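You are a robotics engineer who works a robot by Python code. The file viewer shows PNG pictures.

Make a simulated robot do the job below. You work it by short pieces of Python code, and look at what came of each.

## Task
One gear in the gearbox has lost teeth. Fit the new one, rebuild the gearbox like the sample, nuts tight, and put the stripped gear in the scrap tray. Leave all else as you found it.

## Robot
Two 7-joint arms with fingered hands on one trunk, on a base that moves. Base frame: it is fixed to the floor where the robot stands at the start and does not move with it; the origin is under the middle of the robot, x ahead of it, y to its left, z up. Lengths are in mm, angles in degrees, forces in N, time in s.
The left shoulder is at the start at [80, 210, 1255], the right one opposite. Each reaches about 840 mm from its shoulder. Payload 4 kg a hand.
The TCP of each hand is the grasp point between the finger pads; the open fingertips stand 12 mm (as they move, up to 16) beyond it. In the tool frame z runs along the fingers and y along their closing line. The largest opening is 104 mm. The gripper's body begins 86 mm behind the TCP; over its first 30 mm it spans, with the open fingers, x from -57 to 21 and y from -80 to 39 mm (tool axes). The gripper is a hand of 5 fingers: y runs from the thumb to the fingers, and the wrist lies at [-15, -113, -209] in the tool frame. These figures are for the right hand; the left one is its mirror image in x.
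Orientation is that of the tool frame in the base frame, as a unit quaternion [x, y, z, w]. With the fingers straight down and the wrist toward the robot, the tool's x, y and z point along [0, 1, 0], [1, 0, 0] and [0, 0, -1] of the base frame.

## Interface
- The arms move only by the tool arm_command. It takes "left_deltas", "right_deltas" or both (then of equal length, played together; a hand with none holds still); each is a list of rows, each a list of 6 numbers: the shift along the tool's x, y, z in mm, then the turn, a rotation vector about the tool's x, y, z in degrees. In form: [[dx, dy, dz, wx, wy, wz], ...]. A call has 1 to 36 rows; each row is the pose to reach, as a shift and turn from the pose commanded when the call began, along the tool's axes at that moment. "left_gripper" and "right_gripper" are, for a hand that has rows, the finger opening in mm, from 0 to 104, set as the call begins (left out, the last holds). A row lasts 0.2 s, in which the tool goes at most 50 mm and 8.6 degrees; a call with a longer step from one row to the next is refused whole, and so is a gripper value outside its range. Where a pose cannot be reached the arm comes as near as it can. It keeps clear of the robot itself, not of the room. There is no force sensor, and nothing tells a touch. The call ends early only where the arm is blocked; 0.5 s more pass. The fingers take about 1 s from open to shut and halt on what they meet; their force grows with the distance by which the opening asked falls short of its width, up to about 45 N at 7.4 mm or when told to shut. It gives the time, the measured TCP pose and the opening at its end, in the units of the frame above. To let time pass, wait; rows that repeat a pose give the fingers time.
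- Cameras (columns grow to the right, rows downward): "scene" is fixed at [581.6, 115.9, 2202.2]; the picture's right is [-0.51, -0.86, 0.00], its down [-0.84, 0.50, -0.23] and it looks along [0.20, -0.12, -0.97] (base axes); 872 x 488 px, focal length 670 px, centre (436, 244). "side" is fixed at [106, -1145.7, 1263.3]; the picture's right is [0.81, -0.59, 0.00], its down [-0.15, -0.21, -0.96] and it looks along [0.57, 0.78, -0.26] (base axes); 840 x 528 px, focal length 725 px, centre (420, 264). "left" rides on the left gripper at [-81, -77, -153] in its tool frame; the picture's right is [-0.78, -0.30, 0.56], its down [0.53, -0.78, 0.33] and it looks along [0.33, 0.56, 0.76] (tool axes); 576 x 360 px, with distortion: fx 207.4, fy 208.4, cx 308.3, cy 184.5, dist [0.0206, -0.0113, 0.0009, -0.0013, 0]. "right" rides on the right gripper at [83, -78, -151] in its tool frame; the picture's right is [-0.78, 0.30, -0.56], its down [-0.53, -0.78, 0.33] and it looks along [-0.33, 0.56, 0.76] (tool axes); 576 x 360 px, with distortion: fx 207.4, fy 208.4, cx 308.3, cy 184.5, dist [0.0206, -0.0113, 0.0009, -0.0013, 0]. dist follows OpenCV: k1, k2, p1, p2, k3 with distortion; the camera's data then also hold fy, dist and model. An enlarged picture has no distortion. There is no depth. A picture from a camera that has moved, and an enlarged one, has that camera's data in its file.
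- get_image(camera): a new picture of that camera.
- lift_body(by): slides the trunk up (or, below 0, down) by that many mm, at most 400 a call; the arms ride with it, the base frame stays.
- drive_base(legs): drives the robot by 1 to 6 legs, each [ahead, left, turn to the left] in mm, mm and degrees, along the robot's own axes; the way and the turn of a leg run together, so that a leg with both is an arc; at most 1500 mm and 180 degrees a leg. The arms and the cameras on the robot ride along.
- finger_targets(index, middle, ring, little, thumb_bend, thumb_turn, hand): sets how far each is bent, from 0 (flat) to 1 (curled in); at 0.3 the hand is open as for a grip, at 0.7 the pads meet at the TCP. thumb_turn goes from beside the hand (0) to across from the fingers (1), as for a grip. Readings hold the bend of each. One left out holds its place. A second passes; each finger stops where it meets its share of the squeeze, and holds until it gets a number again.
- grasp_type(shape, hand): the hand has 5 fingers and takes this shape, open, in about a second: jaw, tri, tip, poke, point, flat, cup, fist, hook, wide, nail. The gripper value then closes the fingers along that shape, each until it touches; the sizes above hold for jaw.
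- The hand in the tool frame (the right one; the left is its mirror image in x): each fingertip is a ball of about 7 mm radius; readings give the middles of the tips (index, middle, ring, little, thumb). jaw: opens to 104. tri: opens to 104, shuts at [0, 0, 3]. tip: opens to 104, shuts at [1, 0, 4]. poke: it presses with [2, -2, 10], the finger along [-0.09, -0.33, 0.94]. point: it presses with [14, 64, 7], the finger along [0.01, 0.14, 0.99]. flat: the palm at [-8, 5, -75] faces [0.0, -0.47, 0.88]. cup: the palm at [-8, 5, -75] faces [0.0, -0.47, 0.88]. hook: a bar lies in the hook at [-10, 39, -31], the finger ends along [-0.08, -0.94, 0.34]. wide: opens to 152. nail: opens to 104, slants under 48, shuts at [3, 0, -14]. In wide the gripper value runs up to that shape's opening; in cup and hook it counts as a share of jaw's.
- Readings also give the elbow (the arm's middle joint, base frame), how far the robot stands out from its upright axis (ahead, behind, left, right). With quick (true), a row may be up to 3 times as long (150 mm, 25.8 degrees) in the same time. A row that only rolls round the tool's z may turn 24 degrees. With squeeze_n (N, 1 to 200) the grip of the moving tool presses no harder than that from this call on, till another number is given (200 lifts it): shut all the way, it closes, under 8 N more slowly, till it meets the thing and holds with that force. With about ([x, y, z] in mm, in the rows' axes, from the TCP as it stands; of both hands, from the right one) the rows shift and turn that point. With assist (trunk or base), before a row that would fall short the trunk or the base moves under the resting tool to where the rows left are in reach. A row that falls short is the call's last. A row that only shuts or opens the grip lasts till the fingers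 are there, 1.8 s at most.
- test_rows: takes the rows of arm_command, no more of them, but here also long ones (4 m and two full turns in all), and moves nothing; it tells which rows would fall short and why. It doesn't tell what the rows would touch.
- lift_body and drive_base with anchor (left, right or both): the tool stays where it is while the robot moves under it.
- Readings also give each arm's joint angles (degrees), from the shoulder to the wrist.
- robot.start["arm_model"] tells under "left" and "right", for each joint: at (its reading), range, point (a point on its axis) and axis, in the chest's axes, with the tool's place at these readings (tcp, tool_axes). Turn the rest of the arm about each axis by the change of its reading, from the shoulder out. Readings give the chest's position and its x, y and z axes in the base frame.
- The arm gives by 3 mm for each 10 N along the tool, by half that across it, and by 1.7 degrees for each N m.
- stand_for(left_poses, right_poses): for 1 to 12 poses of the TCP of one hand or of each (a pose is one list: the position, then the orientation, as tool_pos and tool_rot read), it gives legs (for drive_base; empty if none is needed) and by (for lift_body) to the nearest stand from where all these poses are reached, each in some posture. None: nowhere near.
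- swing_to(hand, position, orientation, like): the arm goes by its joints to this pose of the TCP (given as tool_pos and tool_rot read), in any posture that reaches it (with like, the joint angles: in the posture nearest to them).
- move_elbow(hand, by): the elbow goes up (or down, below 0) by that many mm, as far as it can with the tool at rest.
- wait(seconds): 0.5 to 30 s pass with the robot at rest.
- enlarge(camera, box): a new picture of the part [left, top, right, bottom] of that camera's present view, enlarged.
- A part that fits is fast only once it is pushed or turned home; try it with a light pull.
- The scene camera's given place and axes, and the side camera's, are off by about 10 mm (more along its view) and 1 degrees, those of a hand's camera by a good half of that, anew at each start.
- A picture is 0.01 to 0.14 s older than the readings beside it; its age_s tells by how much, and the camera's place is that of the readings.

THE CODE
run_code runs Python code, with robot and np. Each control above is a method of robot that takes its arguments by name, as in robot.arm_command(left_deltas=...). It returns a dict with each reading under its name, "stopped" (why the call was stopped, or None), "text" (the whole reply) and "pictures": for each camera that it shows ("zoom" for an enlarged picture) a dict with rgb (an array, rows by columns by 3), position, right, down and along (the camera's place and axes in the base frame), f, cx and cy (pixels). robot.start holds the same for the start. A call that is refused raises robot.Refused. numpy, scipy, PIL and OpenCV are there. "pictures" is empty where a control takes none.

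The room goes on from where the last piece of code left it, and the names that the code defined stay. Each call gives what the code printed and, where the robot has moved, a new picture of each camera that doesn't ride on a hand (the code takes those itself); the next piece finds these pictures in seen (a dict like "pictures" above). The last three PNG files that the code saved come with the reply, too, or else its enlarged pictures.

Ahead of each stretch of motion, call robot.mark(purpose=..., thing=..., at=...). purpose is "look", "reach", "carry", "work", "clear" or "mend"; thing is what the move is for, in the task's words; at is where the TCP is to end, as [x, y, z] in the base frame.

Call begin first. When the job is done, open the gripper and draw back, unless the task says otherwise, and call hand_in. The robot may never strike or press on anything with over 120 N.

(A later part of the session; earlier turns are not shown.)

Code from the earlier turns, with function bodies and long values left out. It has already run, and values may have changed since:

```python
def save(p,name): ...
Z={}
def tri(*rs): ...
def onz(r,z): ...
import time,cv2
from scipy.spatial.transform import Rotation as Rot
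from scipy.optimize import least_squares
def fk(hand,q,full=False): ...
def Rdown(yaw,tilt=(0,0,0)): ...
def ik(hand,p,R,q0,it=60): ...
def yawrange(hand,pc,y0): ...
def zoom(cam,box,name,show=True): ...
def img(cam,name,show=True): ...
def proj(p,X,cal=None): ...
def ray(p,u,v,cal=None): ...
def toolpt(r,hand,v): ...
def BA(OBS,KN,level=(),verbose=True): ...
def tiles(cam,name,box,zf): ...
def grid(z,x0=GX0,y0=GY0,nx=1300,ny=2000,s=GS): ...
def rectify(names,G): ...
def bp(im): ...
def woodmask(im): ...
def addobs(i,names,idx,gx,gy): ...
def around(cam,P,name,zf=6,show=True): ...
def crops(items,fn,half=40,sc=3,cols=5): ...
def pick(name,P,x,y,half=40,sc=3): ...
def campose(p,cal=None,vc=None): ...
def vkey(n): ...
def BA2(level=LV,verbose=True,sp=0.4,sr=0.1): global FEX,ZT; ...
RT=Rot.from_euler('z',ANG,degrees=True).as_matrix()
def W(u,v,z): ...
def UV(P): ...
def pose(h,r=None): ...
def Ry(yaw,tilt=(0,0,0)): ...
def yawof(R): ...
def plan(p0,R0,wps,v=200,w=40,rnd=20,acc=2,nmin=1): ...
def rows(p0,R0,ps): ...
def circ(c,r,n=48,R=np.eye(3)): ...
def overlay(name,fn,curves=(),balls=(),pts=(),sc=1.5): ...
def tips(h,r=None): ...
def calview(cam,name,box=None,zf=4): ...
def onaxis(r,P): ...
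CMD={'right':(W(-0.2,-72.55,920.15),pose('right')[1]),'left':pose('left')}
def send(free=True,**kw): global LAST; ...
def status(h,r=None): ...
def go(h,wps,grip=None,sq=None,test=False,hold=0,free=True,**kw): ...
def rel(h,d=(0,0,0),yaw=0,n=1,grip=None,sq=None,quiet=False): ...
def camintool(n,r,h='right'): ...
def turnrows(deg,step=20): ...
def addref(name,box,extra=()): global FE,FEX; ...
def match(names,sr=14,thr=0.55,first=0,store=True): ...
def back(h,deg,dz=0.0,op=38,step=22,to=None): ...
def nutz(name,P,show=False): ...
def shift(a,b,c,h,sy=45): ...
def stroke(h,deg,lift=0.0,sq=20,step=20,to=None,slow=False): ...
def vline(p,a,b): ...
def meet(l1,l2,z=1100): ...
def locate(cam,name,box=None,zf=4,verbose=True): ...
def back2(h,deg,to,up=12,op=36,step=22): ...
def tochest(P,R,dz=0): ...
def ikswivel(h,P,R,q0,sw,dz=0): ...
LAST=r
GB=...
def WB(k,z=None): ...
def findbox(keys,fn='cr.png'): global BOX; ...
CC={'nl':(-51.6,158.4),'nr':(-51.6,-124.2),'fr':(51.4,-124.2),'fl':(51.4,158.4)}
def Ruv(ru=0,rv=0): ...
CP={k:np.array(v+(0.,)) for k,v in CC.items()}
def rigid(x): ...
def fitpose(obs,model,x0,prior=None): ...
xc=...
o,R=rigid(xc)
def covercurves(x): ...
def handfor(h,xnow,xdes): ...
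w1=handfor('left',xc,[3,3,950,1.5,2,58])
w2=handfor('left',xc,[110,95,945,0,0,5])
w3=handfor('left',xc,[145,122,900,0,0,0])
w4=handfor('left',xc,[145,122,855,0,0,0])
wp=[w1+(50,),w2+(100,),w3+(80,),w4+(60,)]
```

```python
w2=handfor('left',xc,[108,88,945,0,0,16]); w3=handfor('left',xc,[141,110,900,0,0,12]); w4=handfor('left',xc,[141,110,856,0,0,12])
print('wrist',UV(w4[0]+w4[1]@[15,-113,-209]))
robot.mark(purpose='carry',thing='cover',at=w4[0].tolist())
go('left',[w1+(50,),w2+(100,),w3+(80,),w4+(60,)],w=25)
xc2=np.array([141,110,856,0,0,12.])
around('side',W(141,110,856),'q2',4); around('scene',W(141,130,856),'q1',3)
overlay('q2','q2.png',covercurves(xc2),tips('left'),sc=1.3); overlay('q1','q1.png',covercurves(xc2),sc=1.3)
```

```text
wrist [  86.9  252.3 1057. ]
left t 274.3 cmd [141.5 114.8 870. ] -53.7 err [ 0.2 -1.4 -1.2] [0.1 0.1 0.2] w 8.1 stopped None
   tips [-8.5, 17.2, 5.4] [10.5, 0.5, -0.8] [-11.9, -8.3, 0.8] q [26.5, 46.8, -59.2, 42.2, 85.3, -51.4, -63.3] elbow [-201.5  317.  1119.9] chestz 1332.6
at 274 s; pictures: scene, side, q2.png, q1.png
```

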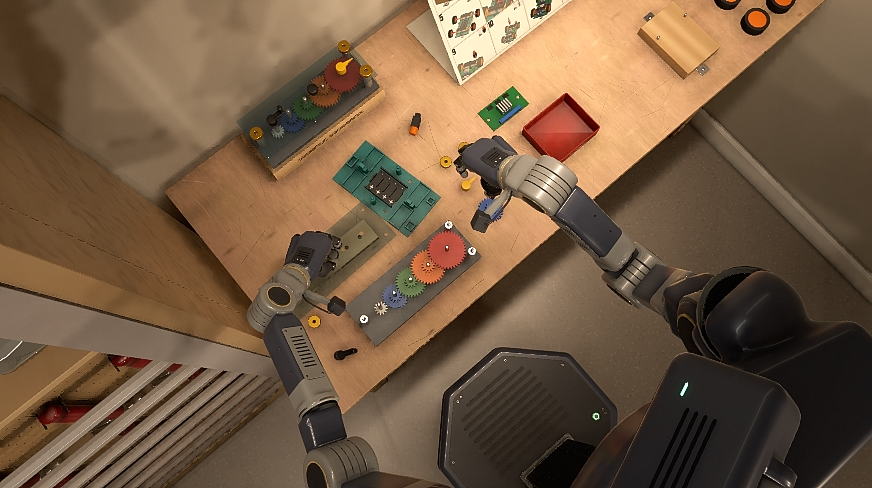

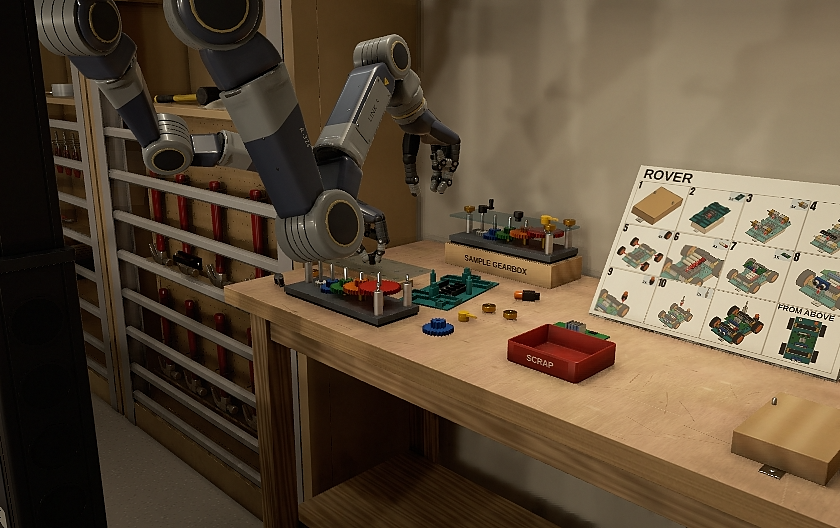

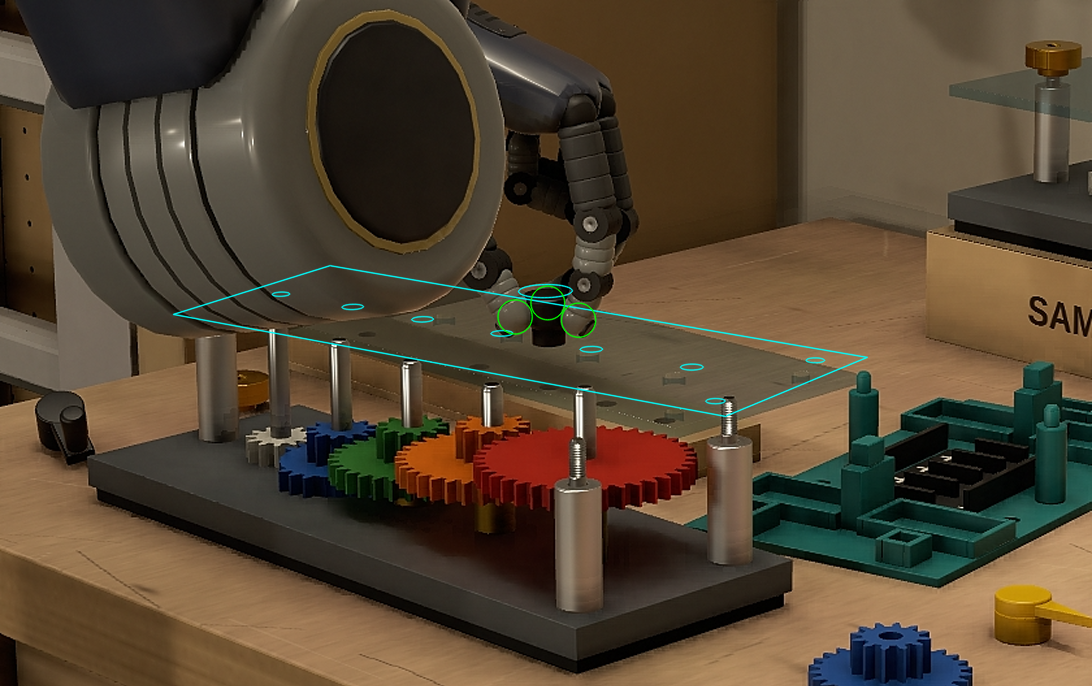

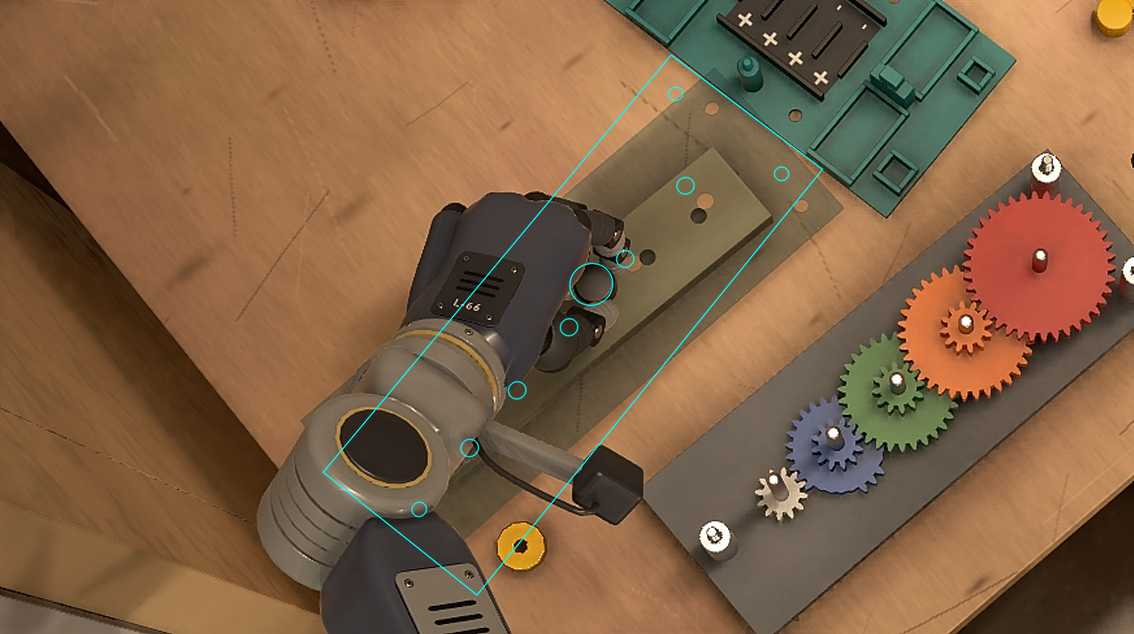

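```python
def sc(obs,s): return [(n,k,u/s,v/s) for n,k,u,v in obs]
xc=fitpose(sc([('q1','fr',713,68),('q1','nr',843,209),('q1','hSC',711,108),('q1','hSB',801,206),('q1','hR',705,201),('q1','fl',301,423),('q2','hSC',801,378),('q2','hR',674,379),('q2','hO',560,358),('q2','hSB',668,417),('q2','hB',445,321)],1.3),CP,xc2)
o,R=rigid(xc)
for k in ('fl','fr','nl','nr','knob'): print(k,UV(o+R@CP[k]))
print('post',UV(onz(ray('q1',752/1.3,80/1.3),822)),UV(onz(ray('q1',748/1.3,62/1.3),865)))
```

```text
pose [140.8, 108.99, 855.81, -0.18, -0.97, 2.06] res [0.2, 0.0, -0.3, -0.8, 0.2, 0.3, 0.2, 0.1, -0.0, 0.3, -0.4, -0.1, -0.3, -0.3, -0.3, 0.4, 10.9, -0.0, 2.2, -0.1, -1.1, 0.1]
fl [186.5 269.1 856.1]
fr [196.6 -13.3 857.1]
nl [ 83.6 265.4 854.4]
nr [ 93.7 -17.  855.4]
knob [140.4 109.1 877.2]
post [188.2 -29.1 822. ] [185.  -28.4 865. ]
at 274 s; pictures: none, as the robot has not moved
```

```python
w5=handfor('left',xc,[142,112,840.0,0,0,2])
go('left',[w5],v=25,free=False)
robot.mark(purpose='clear',thing='cover',at=W(120,90,930).tolist())
rel('left',grip=42)
around('side',W(141,110,856),'q2',4); around('scene',W(141,130,856),'q1',3)
xc2=np.array([142,112,840.3,0,0,2.]); overlay('q2','q2.png',covercurves(xc2),tips('left'),sc=1.3); overlay('q1','q1.png',covercurves(xc2),sc=1.3)
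```

```text
left t 275.6 cmd [143.  117.7 854.2] -53.7 err [-0.   0.3 -0.1] [ 0.1 -0.3 -0.4] w 8.5 stopped None
   tips [-8.5, 17.2, 5.4] [10.5, 0.5, -0.8] [-11.9, -8.3, 0.8] q [24.0, 47.2, -57.5, 36.9, 87.3, -51.3, -67.7] elbow [-195.2  307.7 1121.9] chestz 1332.7
left t 277.1 cmd [143.  117.7 854.2] -53.7 err [-0.  -0.9  2.9] [ 0.2 -0.3 -0.4] w 43.1 stopped None
   tips [-8.5, 28.0, 4.5] [9.3, 27.4, 3.9] [-0.1, -27.7, 2.5] q [23.8, 47.4, -57.5, 36.9, 87.2, -51.4, -67.3] elbow [-194.2  309.3 1121.6] chestz 1335.1
at 277 s; pictures: scene, side, q2.png, q1.png
```

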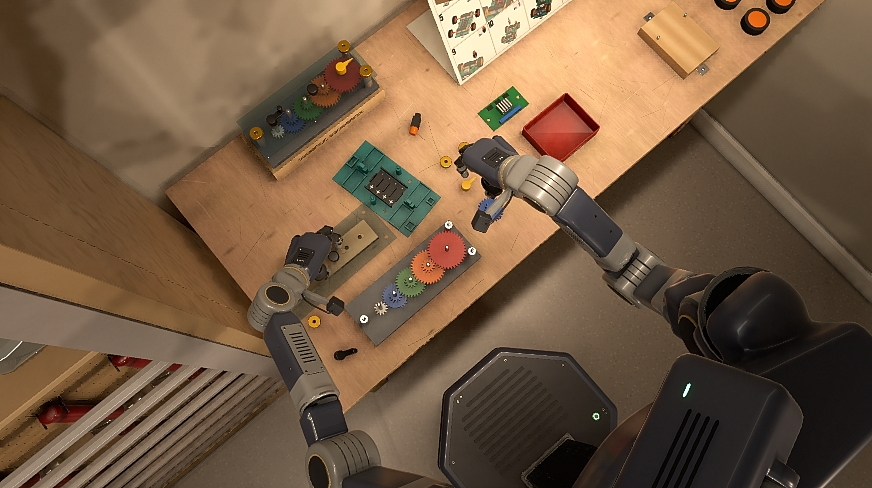

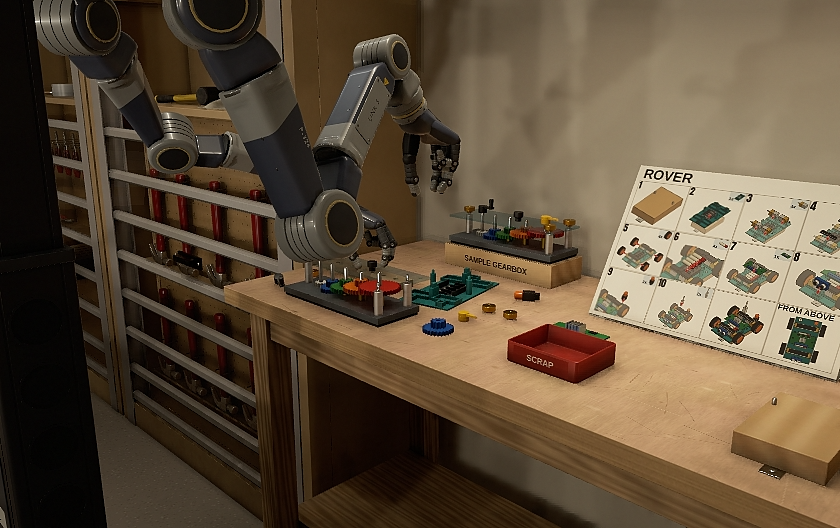

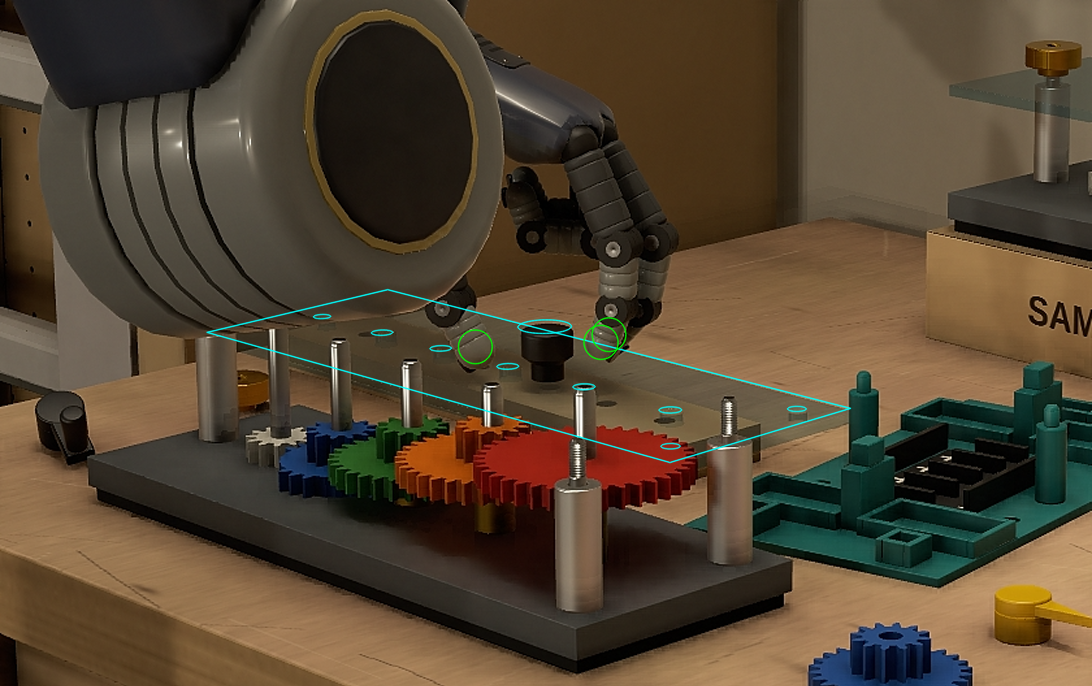

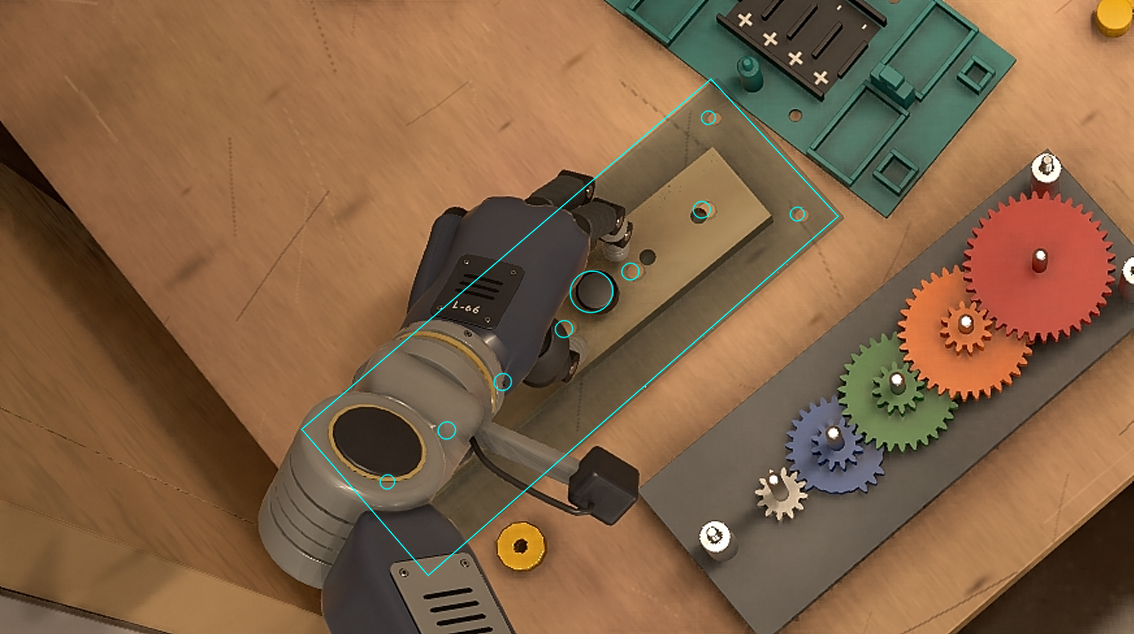

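```python
findbox(['I','B','G','O','R'],'cr0.png')
around('scene',WB((0,60,850)),'g1',7); around('scene',WB((0,-55,870)),'g2',7); around('side',WB((0,10,860)),'g3',7)
```

```text
I [ -1.3 103.4 901. ] 172
B [ -1.2  65.4 892. ] 224
G [ -1.   23.5 892. ] 225
O [ -0.8 -22.4 892. ] 218
R [ -0.5 -72.3 901. ] 154
BOX [-0.86, 0.5, 0.28] res [-0.01, 0.13, 0.0, 0.13, -0.0, 0.02, 0.04, -0.1, -0.03, -0.21]
at 277 s; pictures: g1.png, g2.png, g3.png
```

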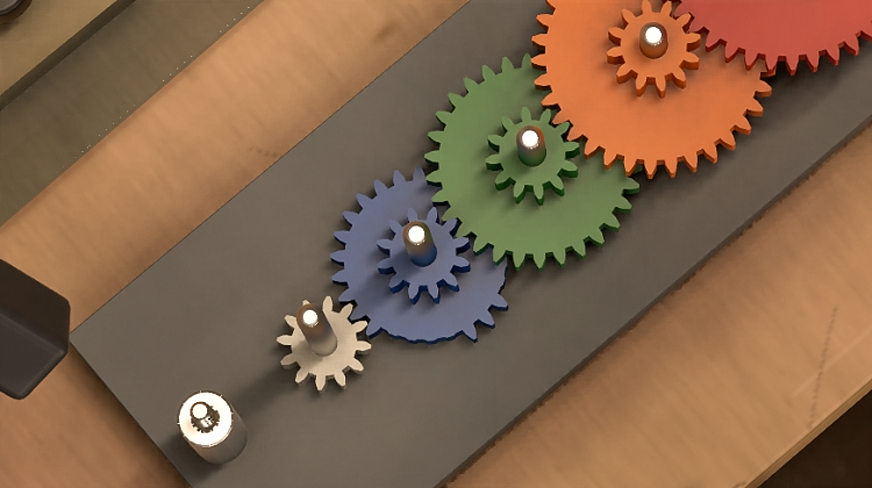

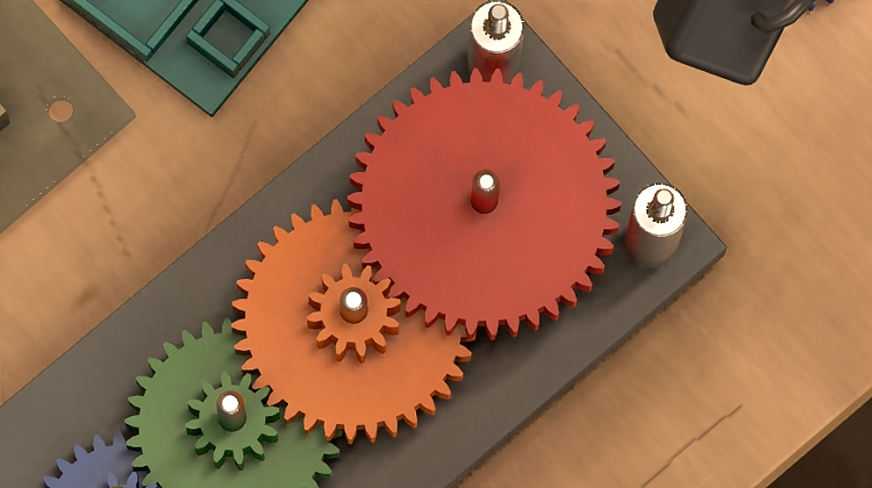

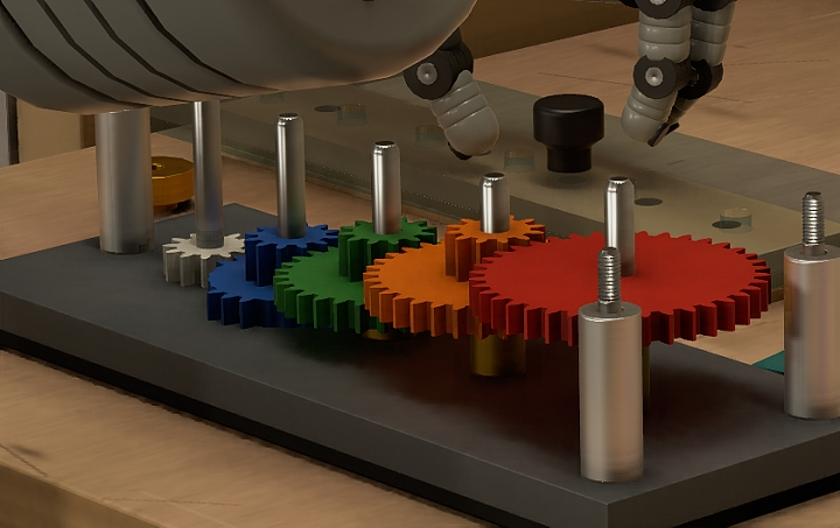

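```python
for k,uv in (('I',(209,243)),('B',(292,234)),('G',(387,231)),('O',(495,229)),('R',(620,272))): print(k,onaxis(ray('g3',*uv),WB(k)))
from scipy.optimize import minimize
from scipy.ndimage import map_coordinates
def outline(N):
    """points and outward normals of the teeth (flanks and tips), gear frame"""
    rp=N; prof=[(-1.6,1.5),(-0.8,1.42),(0,1.27),(0.7,1.0),(1.4,0.68)]; pts=[];nr=[]
    for k in range(N):
        a=2*np.pi*k/N; c,s=np.cos(a),np.sin(a); M=np.array([[c,-s],[s,c]])
        for dr,hw in prof:
            for sg in (-1,1):
                sl=0.1 if dr<-0.5 else 0.4
                pts.append(M@[rp+dr,sg*hw]); n=np.array([sl,sg]); nr.append(M@n/np.linalg.norm(n))
        pts.append(M@[rp+1.9,0]); nr.append(M@[1,0]); a2=a+np.pi/N; d=np.array([np.cos(a2),np.sin(a2)]); pts.append(d*(rp-2.4)); nr.append(d)
    return np.array(pts),np.array(nr)
def gearcurve(N,z=0):
    prof=[(-2.5,1.5),(-0.8,1.42),(0,1.27),(1.0,0.87),(2.0,0.4)]; C=[]
    for k in range(N):
        a=2*np.pi*k/N; c,s=np.cos(a),np.sin(a); M=np.array([[c,-s],[s,c]])
        C+=[M@[N+dr,-hw] for dr,hw in prof]+[M@[N+dr,hw] for dr,hw in prof[::-1]]
    C=np.array(C+C[:1]); return np.c_[C,np.full(len(C),z)]
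def gearcurves(x,parts):
    o,R=rigid(x); return [o+gearcurve(N,z)@R.T for N,z in parts]
def fitgear(views,parts,x0,free=(0,1,5),prior=(3,3,3,3,3,1e3),scan=True,off=0.35,verbose=True):
    """parts: [(teeth, z in gear frame)]; x=[u,v,z,tilt u,tilt v,phase]"""
    P=[];Nn=[]
    for N,z in parts:
        p,n=outline(N); P.append(np.c_[p,np.full(len(p),z)]); Nn.append(np.c_[n,np.zeros(len(n))])
    P=np.vstack(P);Nn=np.vstack(Nn); x0=np.array(x0,float); ims=[]
    for n in views:
        f=np.log(cv2.GaussianBlur(np.ascontiguousarray(Z[n]['rgb']).astype(np.float32),(0,0),0.8)+8); ims.append(f)
    def samp(f,uv): return np.stack([map_coordinates(f[...,c],[uv[:,1]-0.5,uv[:,0]-0.5],order=1,mode='nearest') for c in range(3)],1)
    def score(x,off=off):
        o,R=rigid(x); t=0
        for n,f in zip(views,ims):
            a=samp(f,proj(Z[n],o+(P-Nn*off)@R.T)); b=samp(f,proj(Z[n],o+(P+Nn*off)@R.T))
            t+=np.tanh(np.linalg.norm(a-b,axis=1)/0.5).mean()
        return t/len(views)
    fr=list(free); pr=np.array(prior,float)
    def cost(y,off):
        x=x0.copy(); x[fr]=y; return -score(x,off)+0.004*np.sum(((x-x0)/pr)**2)
    best=x0.copy()
    if scan:
        per=360/np.gcd.reduce([N for N,_ in parts]) if scan is True else scan; stp=360/max(N for N,_ in parts)/8; c=[]
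        for ph in np.arange(-per/2,per/2,stp):
            for du in (-1.4,-0.7,0,0.7,1.4) if 0 in fr else (0,):
                for dv in (-1.4,-0.7,0,0.7,1.4) if 1 in fr else (0,):
                    x=x0+[du,dv,0,0,0,ph]; c.append((score(x,0.6),x))
        best=max(c,key=lambda a:a[0])[1]
    y=best[fr]
    for of in (0.6,off):
        sx=np.vstack([y]+[y+np.eye(len(fr))[i]*0.4 for i in range(len(fr))])
        y=minimize(cost,y,args=(of,),method='Nelder-Mead',options=dict(initial_simplex=sx,xatol=0.02,fatol=1e-5,maxfev=600)).x
    x=x0.copy(); x[fr]=y
    if verbose: print('gear',parts,np.round(x,2).tolist(),'score',round(score(x),3))
    return x
GT={'I':[(12,845.9)],'B':[(26,845.9),(12,856.9)],'G':[(30,855.9),(12,866.9)],'O':[(34,865.9),(12,876.9)],'R':[(38,875.9)]}
cv={'g1':[],'g2':[]}; PH={}
for k,vw in (('I','g1'),('B','g1'),('G','g1'),('O','g2'),('R','g2')):
    for N,z in GT[k]:
        x=fitgear([vw],[(N,0)],np.r_[UV(WB(k))[:2],z,0,0,0]); PH[k,N]=x[5]; cv[vw]+=gearcurves(x,[(N,0)])
overlay('g1','g1.png',cv['g1'],sc=1.5); overlay('g2','g2.png',cv['g2'],sc=1.5); overlay('g3','g3.png',cv['g1']+cv['g2'],sc=1.5)
```

```text
I (np.float64(846.9530500720534), np.float64(0.24716504833505532))
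B (np.float64(857.5241462170491), np.float64(-0.0516500814683219))
G (np.float64(867.1019736888325), np.float64(-0.1427475382444881))
O (np.float64(877.1956480067737), np.float64(0.03438340515522178))
R (np.float64(875.7888672909568), np.float64(0.03771291301634482))
gear [(12, 0)] [-1.23, 103.33, 845.9, 0.0, 0.0, -14.57] score 0.952
gear [(26, 0)] [-1.15, 65.24, 845.9, 0.0, 0.0, 6.13] score 0.574
gear [(12, 0)] [-1.24, 65.29, 856.9, 0.0, 0.0, 5.87] score 0.846
gear [(30, 0)] [-0.86, 23.31, 855.9, 0.0, 0.0, -0.47] score 0.685
gear [(12, 0)] [-0.81, 23.26, 866.9, 0.0, 0.0, -0.63] score 0.863
gear [(34, 0)] [-0.91, -22.47, 865.9, 0.0, 0.0, 0.3] score 0.706
gear [(12, 0)] [-0.8, -22.55, 876.9, 0.0, 0.0, 0.15] score 0.89
gear [(38, 0)] [-0.53, -72.36, 875.9, 0.0, 0.0, 0.96] score 0.857
at 277 s; pictures: g1.png, g2.png, g3.png
```

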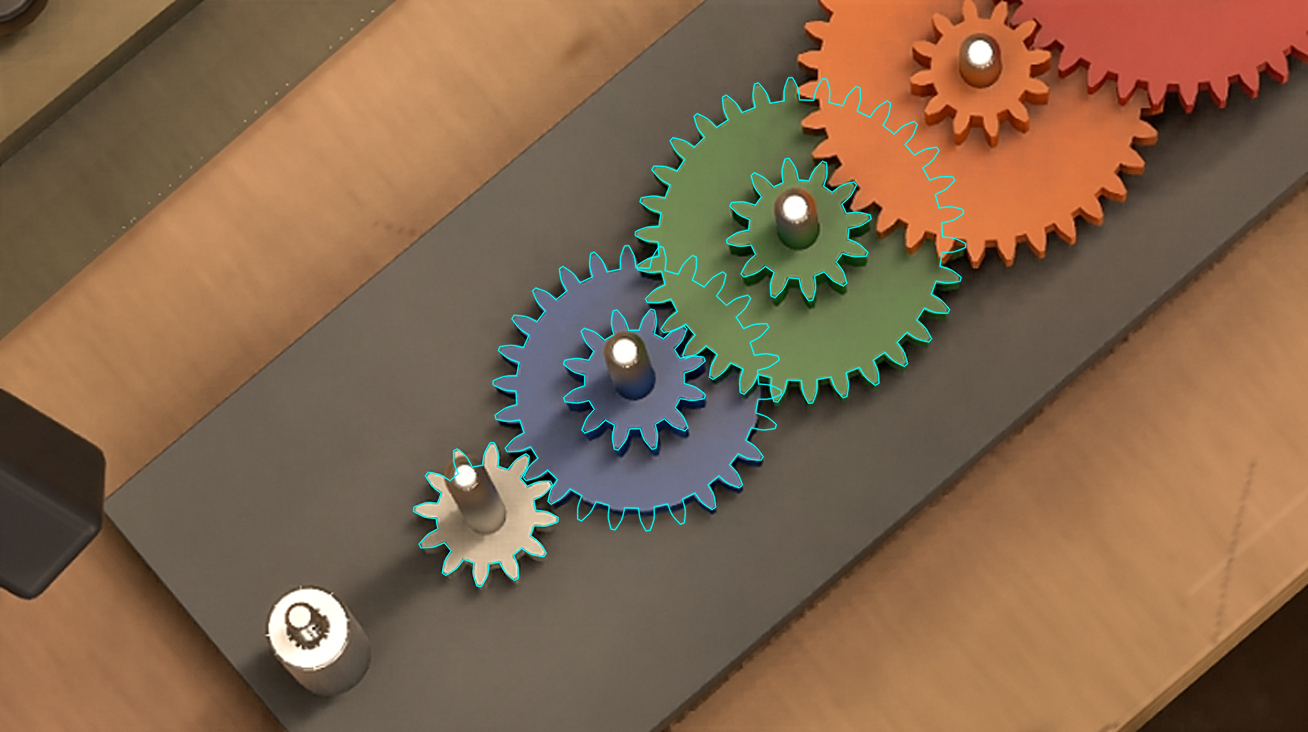

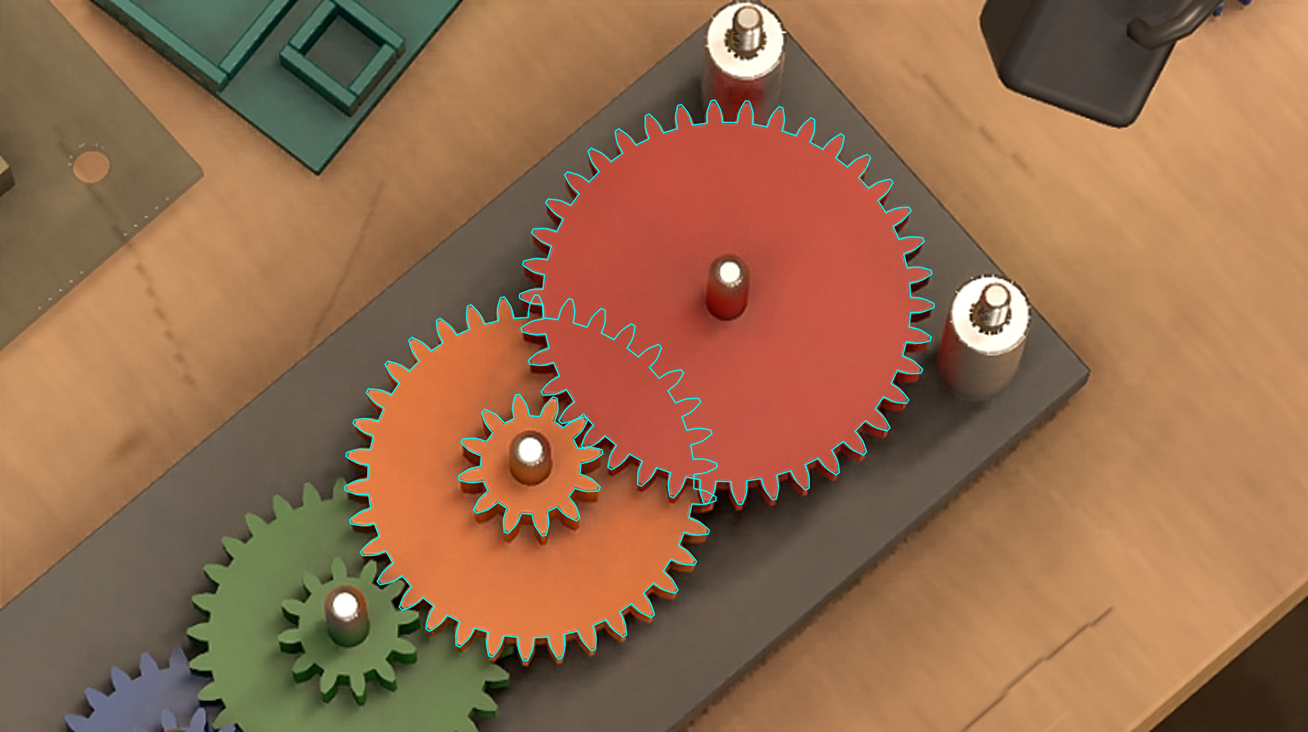

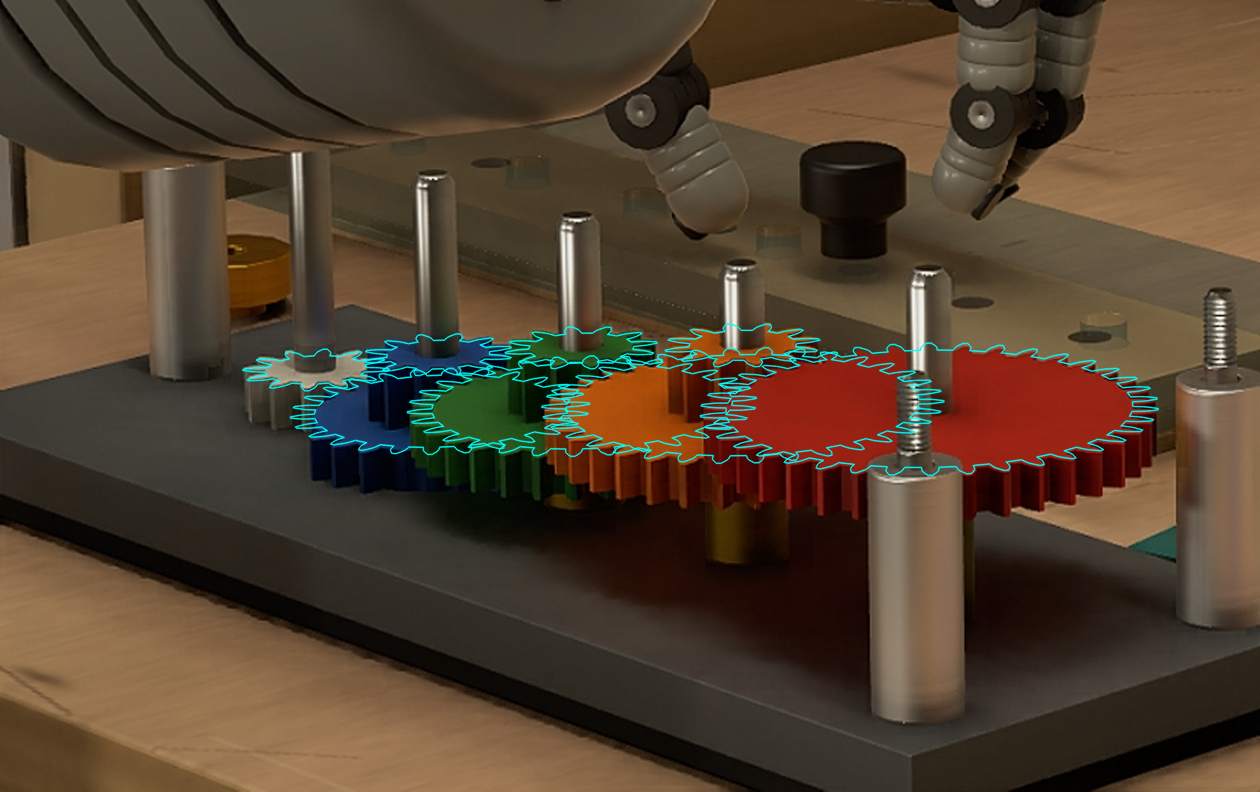

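```python
def go2(wl,wr,gl=None,gr=None,test=False,**kw):
    n=max(len(plan(*CMD['left'],wl,**kw)),len(plan(*CMD['right'],wr,**kw)))
    a={h+'_deltas':rows(*CMD[h],plan(*CMD[h],w,nmin=n,**kw)) for h,w in (('left',wl),('right',wr))}
    if test: t=robot.test_rows(**a)['text']; print(n,t); return t.startswith('every')
    if gl is not None: a['left_gripper']=gl
    if gr is not None: a['right_gripper']=gr
    r=send(**a); status('left'); status('right'); return r
cR=UV(WB('R'))[:2]
wl=[(CMD['left'][0]+[0,0,55],CMD['left'][1],130),(W(50,0,950),Ry(-10)),(W(*cR,935),Ry(0),150)]
wr=[(W(20,-330,985),Ry(0))]
if go2(wl,wr,test=True,w=38,rnd=30):
    robot.mark(purpose='reach',thing='red gear',at=W(*cR,875).tolist())
    go2(wl,wr,w=38,rnd=30)
    locate('left','L15')
    around('left',WB('R',876),'c3',2.5); Z['c3']['view']='L15'
    overlay('c3','c3.png',gearcurves(np.r_[cR,875.9,0,0,PH['R',38]],[(38,0)]),tips('left'),sc=1.5)
```

```text
13 every row is in reach
left fingertips at the last pose, as now bent (base frame): [[837.0, -77.0, 931.0], [834.0, -59.0, 931.0], [797.0, -49.0, 991.0], [794.0, -38.0, 997.0], [780.0, -76.0, 932.0]]
right fingertips at the last pose, as now bent (base frame): [[891.0, -311.0, 981.0], [894.0, -329.0, 981.0], [864.0, -350.0, 1040.0], [864.0, -361.0, 1047.0], [840.0, -328.0, 982.0]]
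left t 280.9 cmd [ -0.8 -72.1 935.2] -0.1 err [-1.2  1.6  0.7] [ 0.1 -0.1 -0.3] w 43.2 stopped None
   tips [-8.5, 28.0, 4.5] [9.3, 27.4, 3.9] [0.0, -29.4, 3.1] q [0.0, 37.2, -69.3, 83.8, 0.0, -83.8, 69.2] elbow [-205.8  225.6 1093.9] chestz 1334.5
right t 280.9 cmd [  20. -330.  985.] 0.0 err [-0.1  0.2  0.2] [0. 0. 0.] w 38.6 stopped None
   tips [8.4, 26.1, 4.3] [-9.8, 25.6, 3.5] [0.1, -27.3, 3.0] q [41.9, 16.4, -21.0, 101.9, 17.9, -81.7, -17.0] elbow [-338.3 -265.4 1041.2] chestz 1334.5
L15_0 104 [1.5 0.5] [0.8 0.7]
L15 n 104 corr [-0.45, 1.13, 0.24, 0.06, -0.08, 0.05] med 0.055
at 281 s; pictures: scene, side, c3.png
```

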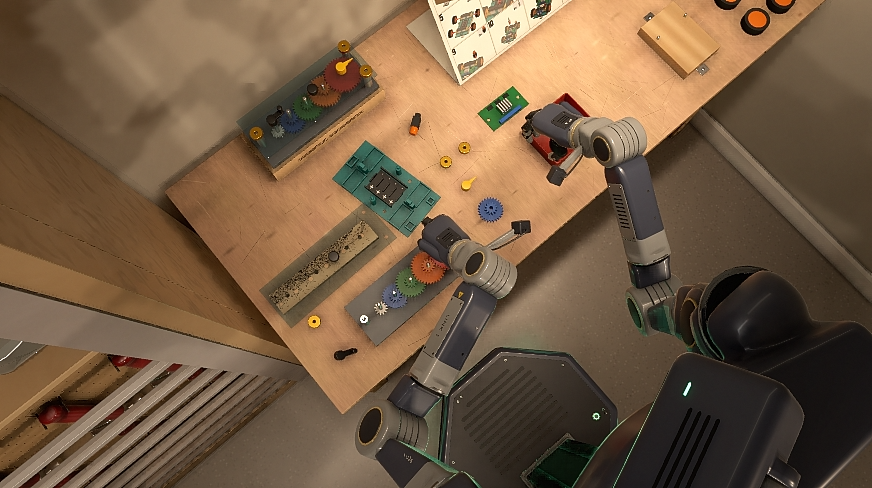

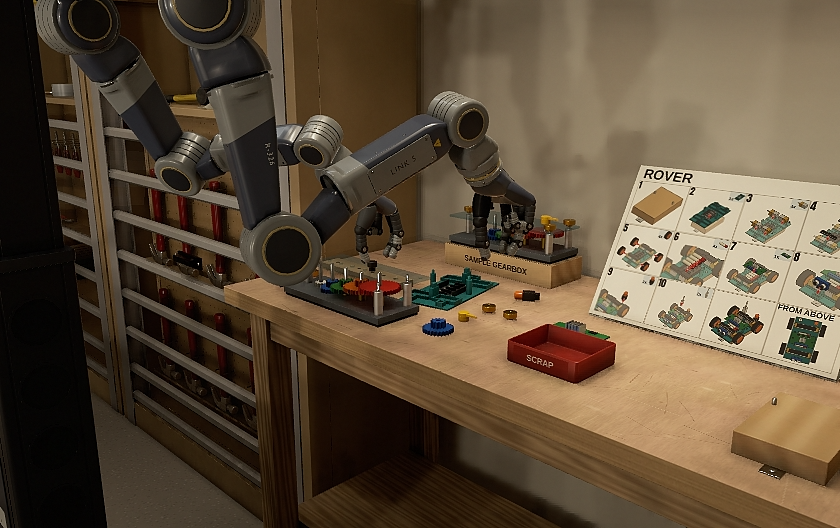

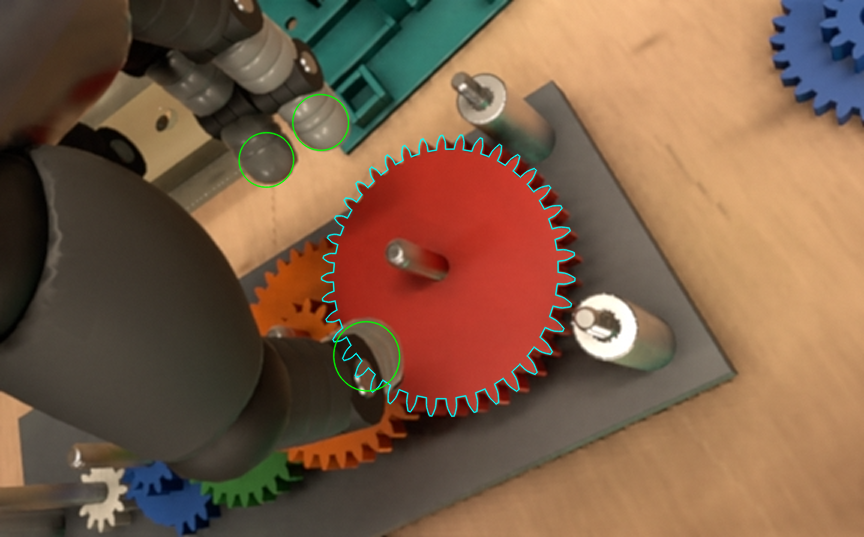

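```python
go('left',[(W(-0.2,-73.0,905),Ry(0),50),(W(-0.2,-73.0,875.0),Ry(0),50)],grip=97,rnd=0)
rel('left',grip=73,sq=15)
around('side',WB('R',870),'r_a',7); around('left',WB('R',876),'c3',2.2)
overlay('r_a','r_a.png',[],tips('left'),sc=1.2)
```

```text
left t 282.9 cmd [ -0.4 -72.9 875. ] -0.1 err [-0.8  0.2 -0.1] [ 0.1 -0.1 -0.3] w 95.0 stopped None
   tips [-9.3, 56.3, 4.1] [9.0, 55.4, 4.6] [0.2, -55.9, 3.8] q [-0.7, 33.9, -71.6, 75.0, -3.4, -74.4, 72.9] elbow [-220.8  224.8 1082.7] chestz 1334.0
left t 284.4 cmd [ -0.4 -72.9 875. ] -0.1 err [-0.3  0.3  0. ] [ 0.  -0.  -0.1] w 73.5 stopped None
   tips [-8.6, 43.3, 3.2] [8.5, 44.0, 4.0] [0.2, -43.6, 2.6] q [-0.7, 33.9, -71.5, 75.0, -3.3, -74.4, 72.9] elbow [-220.8  224.8 1082.7] chestz 1334.0
at 284 s; pictures: scene, side, c3.png, r_a.png
```

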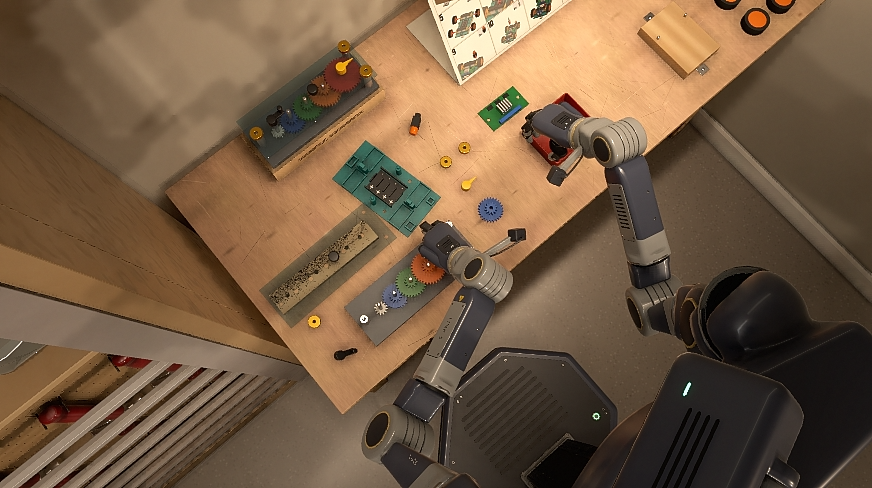

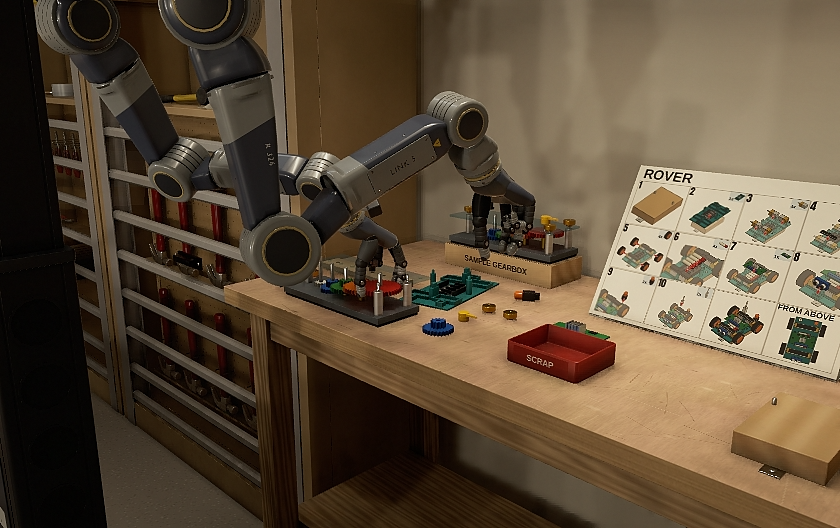

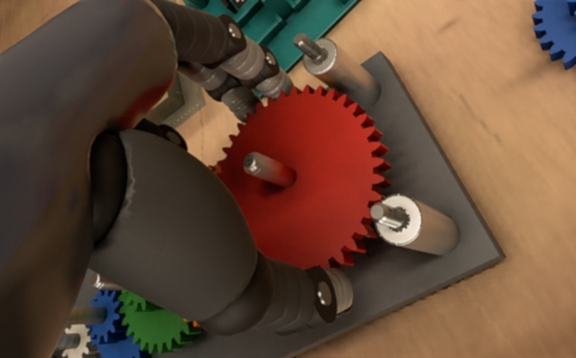

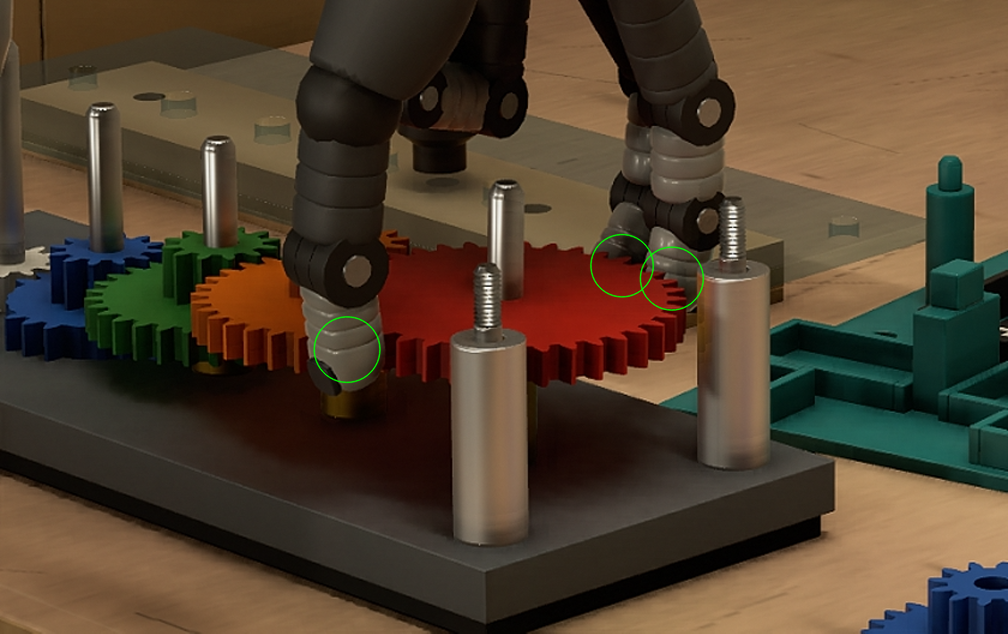

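```python
locate('left','L16'); around('left',WB('R',876),'rg0',3.2,False); Z['rg0']['view']='L16'
xr0=fitgear(['rg0'],[(38,0)],np.r_[cR,875.9,0,0,PH['R',38]],free=(0,1,5))
RED0=(CMD['left'],xr0)
robot.mark(purpose='carry',thing='red gear',at=W(-10,240,960).tolist())
go('left',[(CMD['left'][0]+[0,0,18],CMD['left'][1],25),(CMD['left'][0]+[0,0,50],CMD['left'][1],50)],free=False,rnd=0)
around('side',WB('R',890),'r_a',6); around('left',WB('R',926),'c3',2.2)
```

```text
L16_0 61 [-0.1 -1.1] [0.5 0.9]
L16 n 61 corr [-0.04, -0.45, -0.82, -0.02, 0.03, 0.08] med 0.053
gear [(38, 0)] [-1.25, -74.26, 875.9, 0.0, 0.0, 3.45] score 0.61
left t 286.7 cmd [ -0.4 -72.9 925. ] -0.1 err [ 0.8 -0.2  1.1] [ 0.  -0.  -0.1] w 73.0 stopped None
   tips [-7.4, 45.0, 4.1] [9.6, 44.7, 4.3] [-0.4, -46.3, 3.5] q [-0.2, 37.2, -70.1, 82.1, 0.0, -82.2, 70.1] elbow [-208.5  224.9 1092. ] chestz 1333.9
at 287 s; pictures: scene, side, r_a.png, c3.png
```

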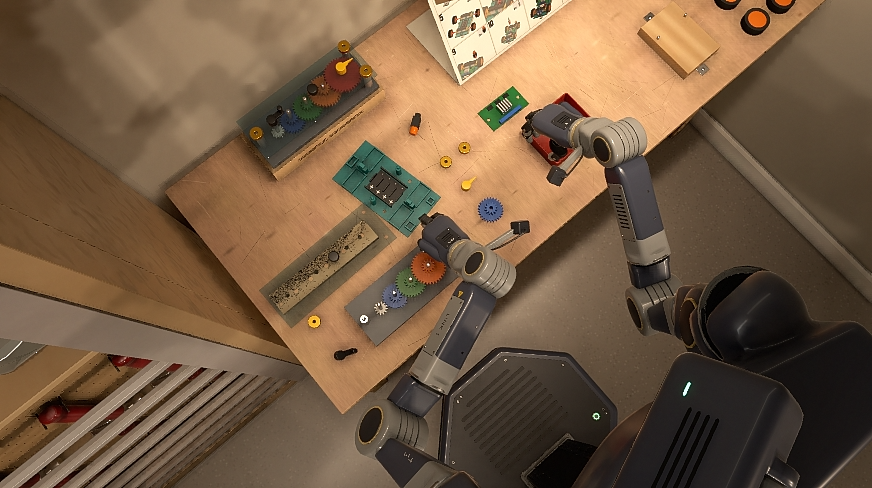

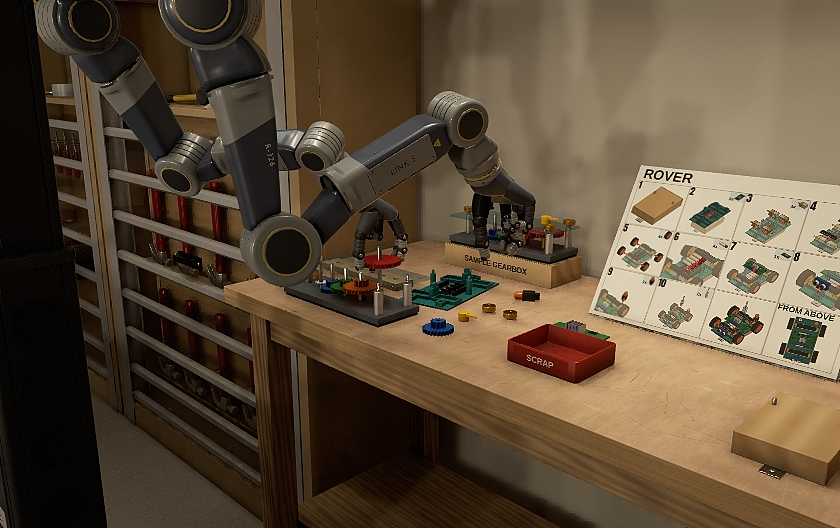

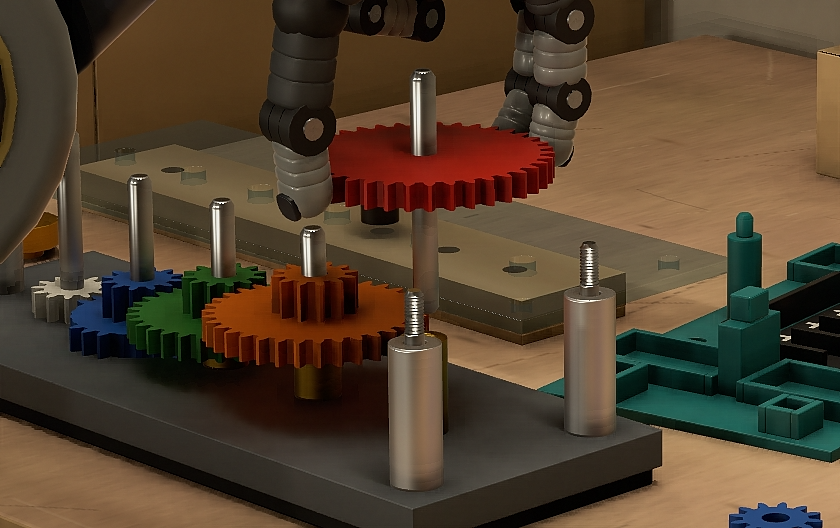

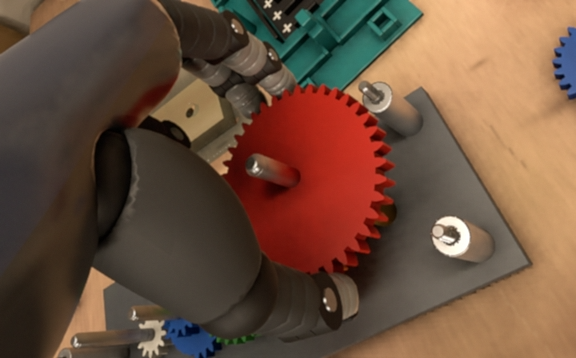

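```python
cO=UV(WB('O'))[:2]
def Rg(yaw,t=3): return Ry(yaw)@Rot.from_rotvec(np.radians([TS*t,0,0])).as_matrix()
TS=1
if (Rg(0)@[0,-1,0])[2]>0: TS=-1
print(TS,Rg(0)@[0,-17,3])
wl=[(W(-0.4,-72.9,972),Ry(0),100),(W(25,200,975),Ry(-35)),(W(35,255,935),Ry(-45),120)]
wr=[(W(20,-330,985),Ry(0)),(W(5,-120,960),Rg(0)),(W(*cO,912),Rg(0),120)]
robot.mark(purpose='carry',thing='red gear',at=W(35,255,935).tolist())
go('left',wl,w=38,rnd=30,v=180)
robot.mark(purpose='reach',thing='orange gear',at=W(*cO,880).tolist())
go('right',wr[1:],grip=40,rnd=40)
locate('right','R10')
around('right',WB('O',872),'c3',2.8); Z['c3']['view']='R10'
overlay('c3','c3.png',gearcurves(np.r_[cO,876.9,0,0,PH['O',12]],[(12,0),(34,-11)]),tips('right'),sc=1.5)
around('side',WB('O',880),'a',6)
```

```text
-1 [-16.6  -2.5  -3.9]
left t 290.4 cmd [ 34.9 255.1 934.6] -44.9 err [-0.5  0.4 -1.7] [-0.1  0.1  0.2] w 73.0 stopped None
   tips [-7.4, 45.0, 4.1] [9.6, 44.7, 4.3] [-0.4, -46.3, 3.5] q [69.7, 43.4, -79.5, 84.1, 66.1, -63.4, -41.1] elbow [-332.8  409.  1115. ] chestz 1333.7
right t 293.6 cmd [ -0.3 -22.5 912.1] 0.1 err [1.9 0.1 0.5] [ 0.1 -0.3  0.2] w 38.2 stopped None
   tips [6.6, 26.9, 3.7] [-8.4, 26.8, 4.3] [0.0, -27.5, 4.2] q [7.0, 10.9, -46.8, 93.8, -18.3, -70.4, 42.6] elbow [-343.5 -232.  1038.2] chestz 1334.1
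R10_0 82 [-0.1 -2.8] [0.3 0.5]
R10 n 82 corr [-1.04, 0.26, -0.97, 0.03, 0.02, 0.02] med 0.038
at 294 s; pictures: scene, side, c3.png, a.png
```

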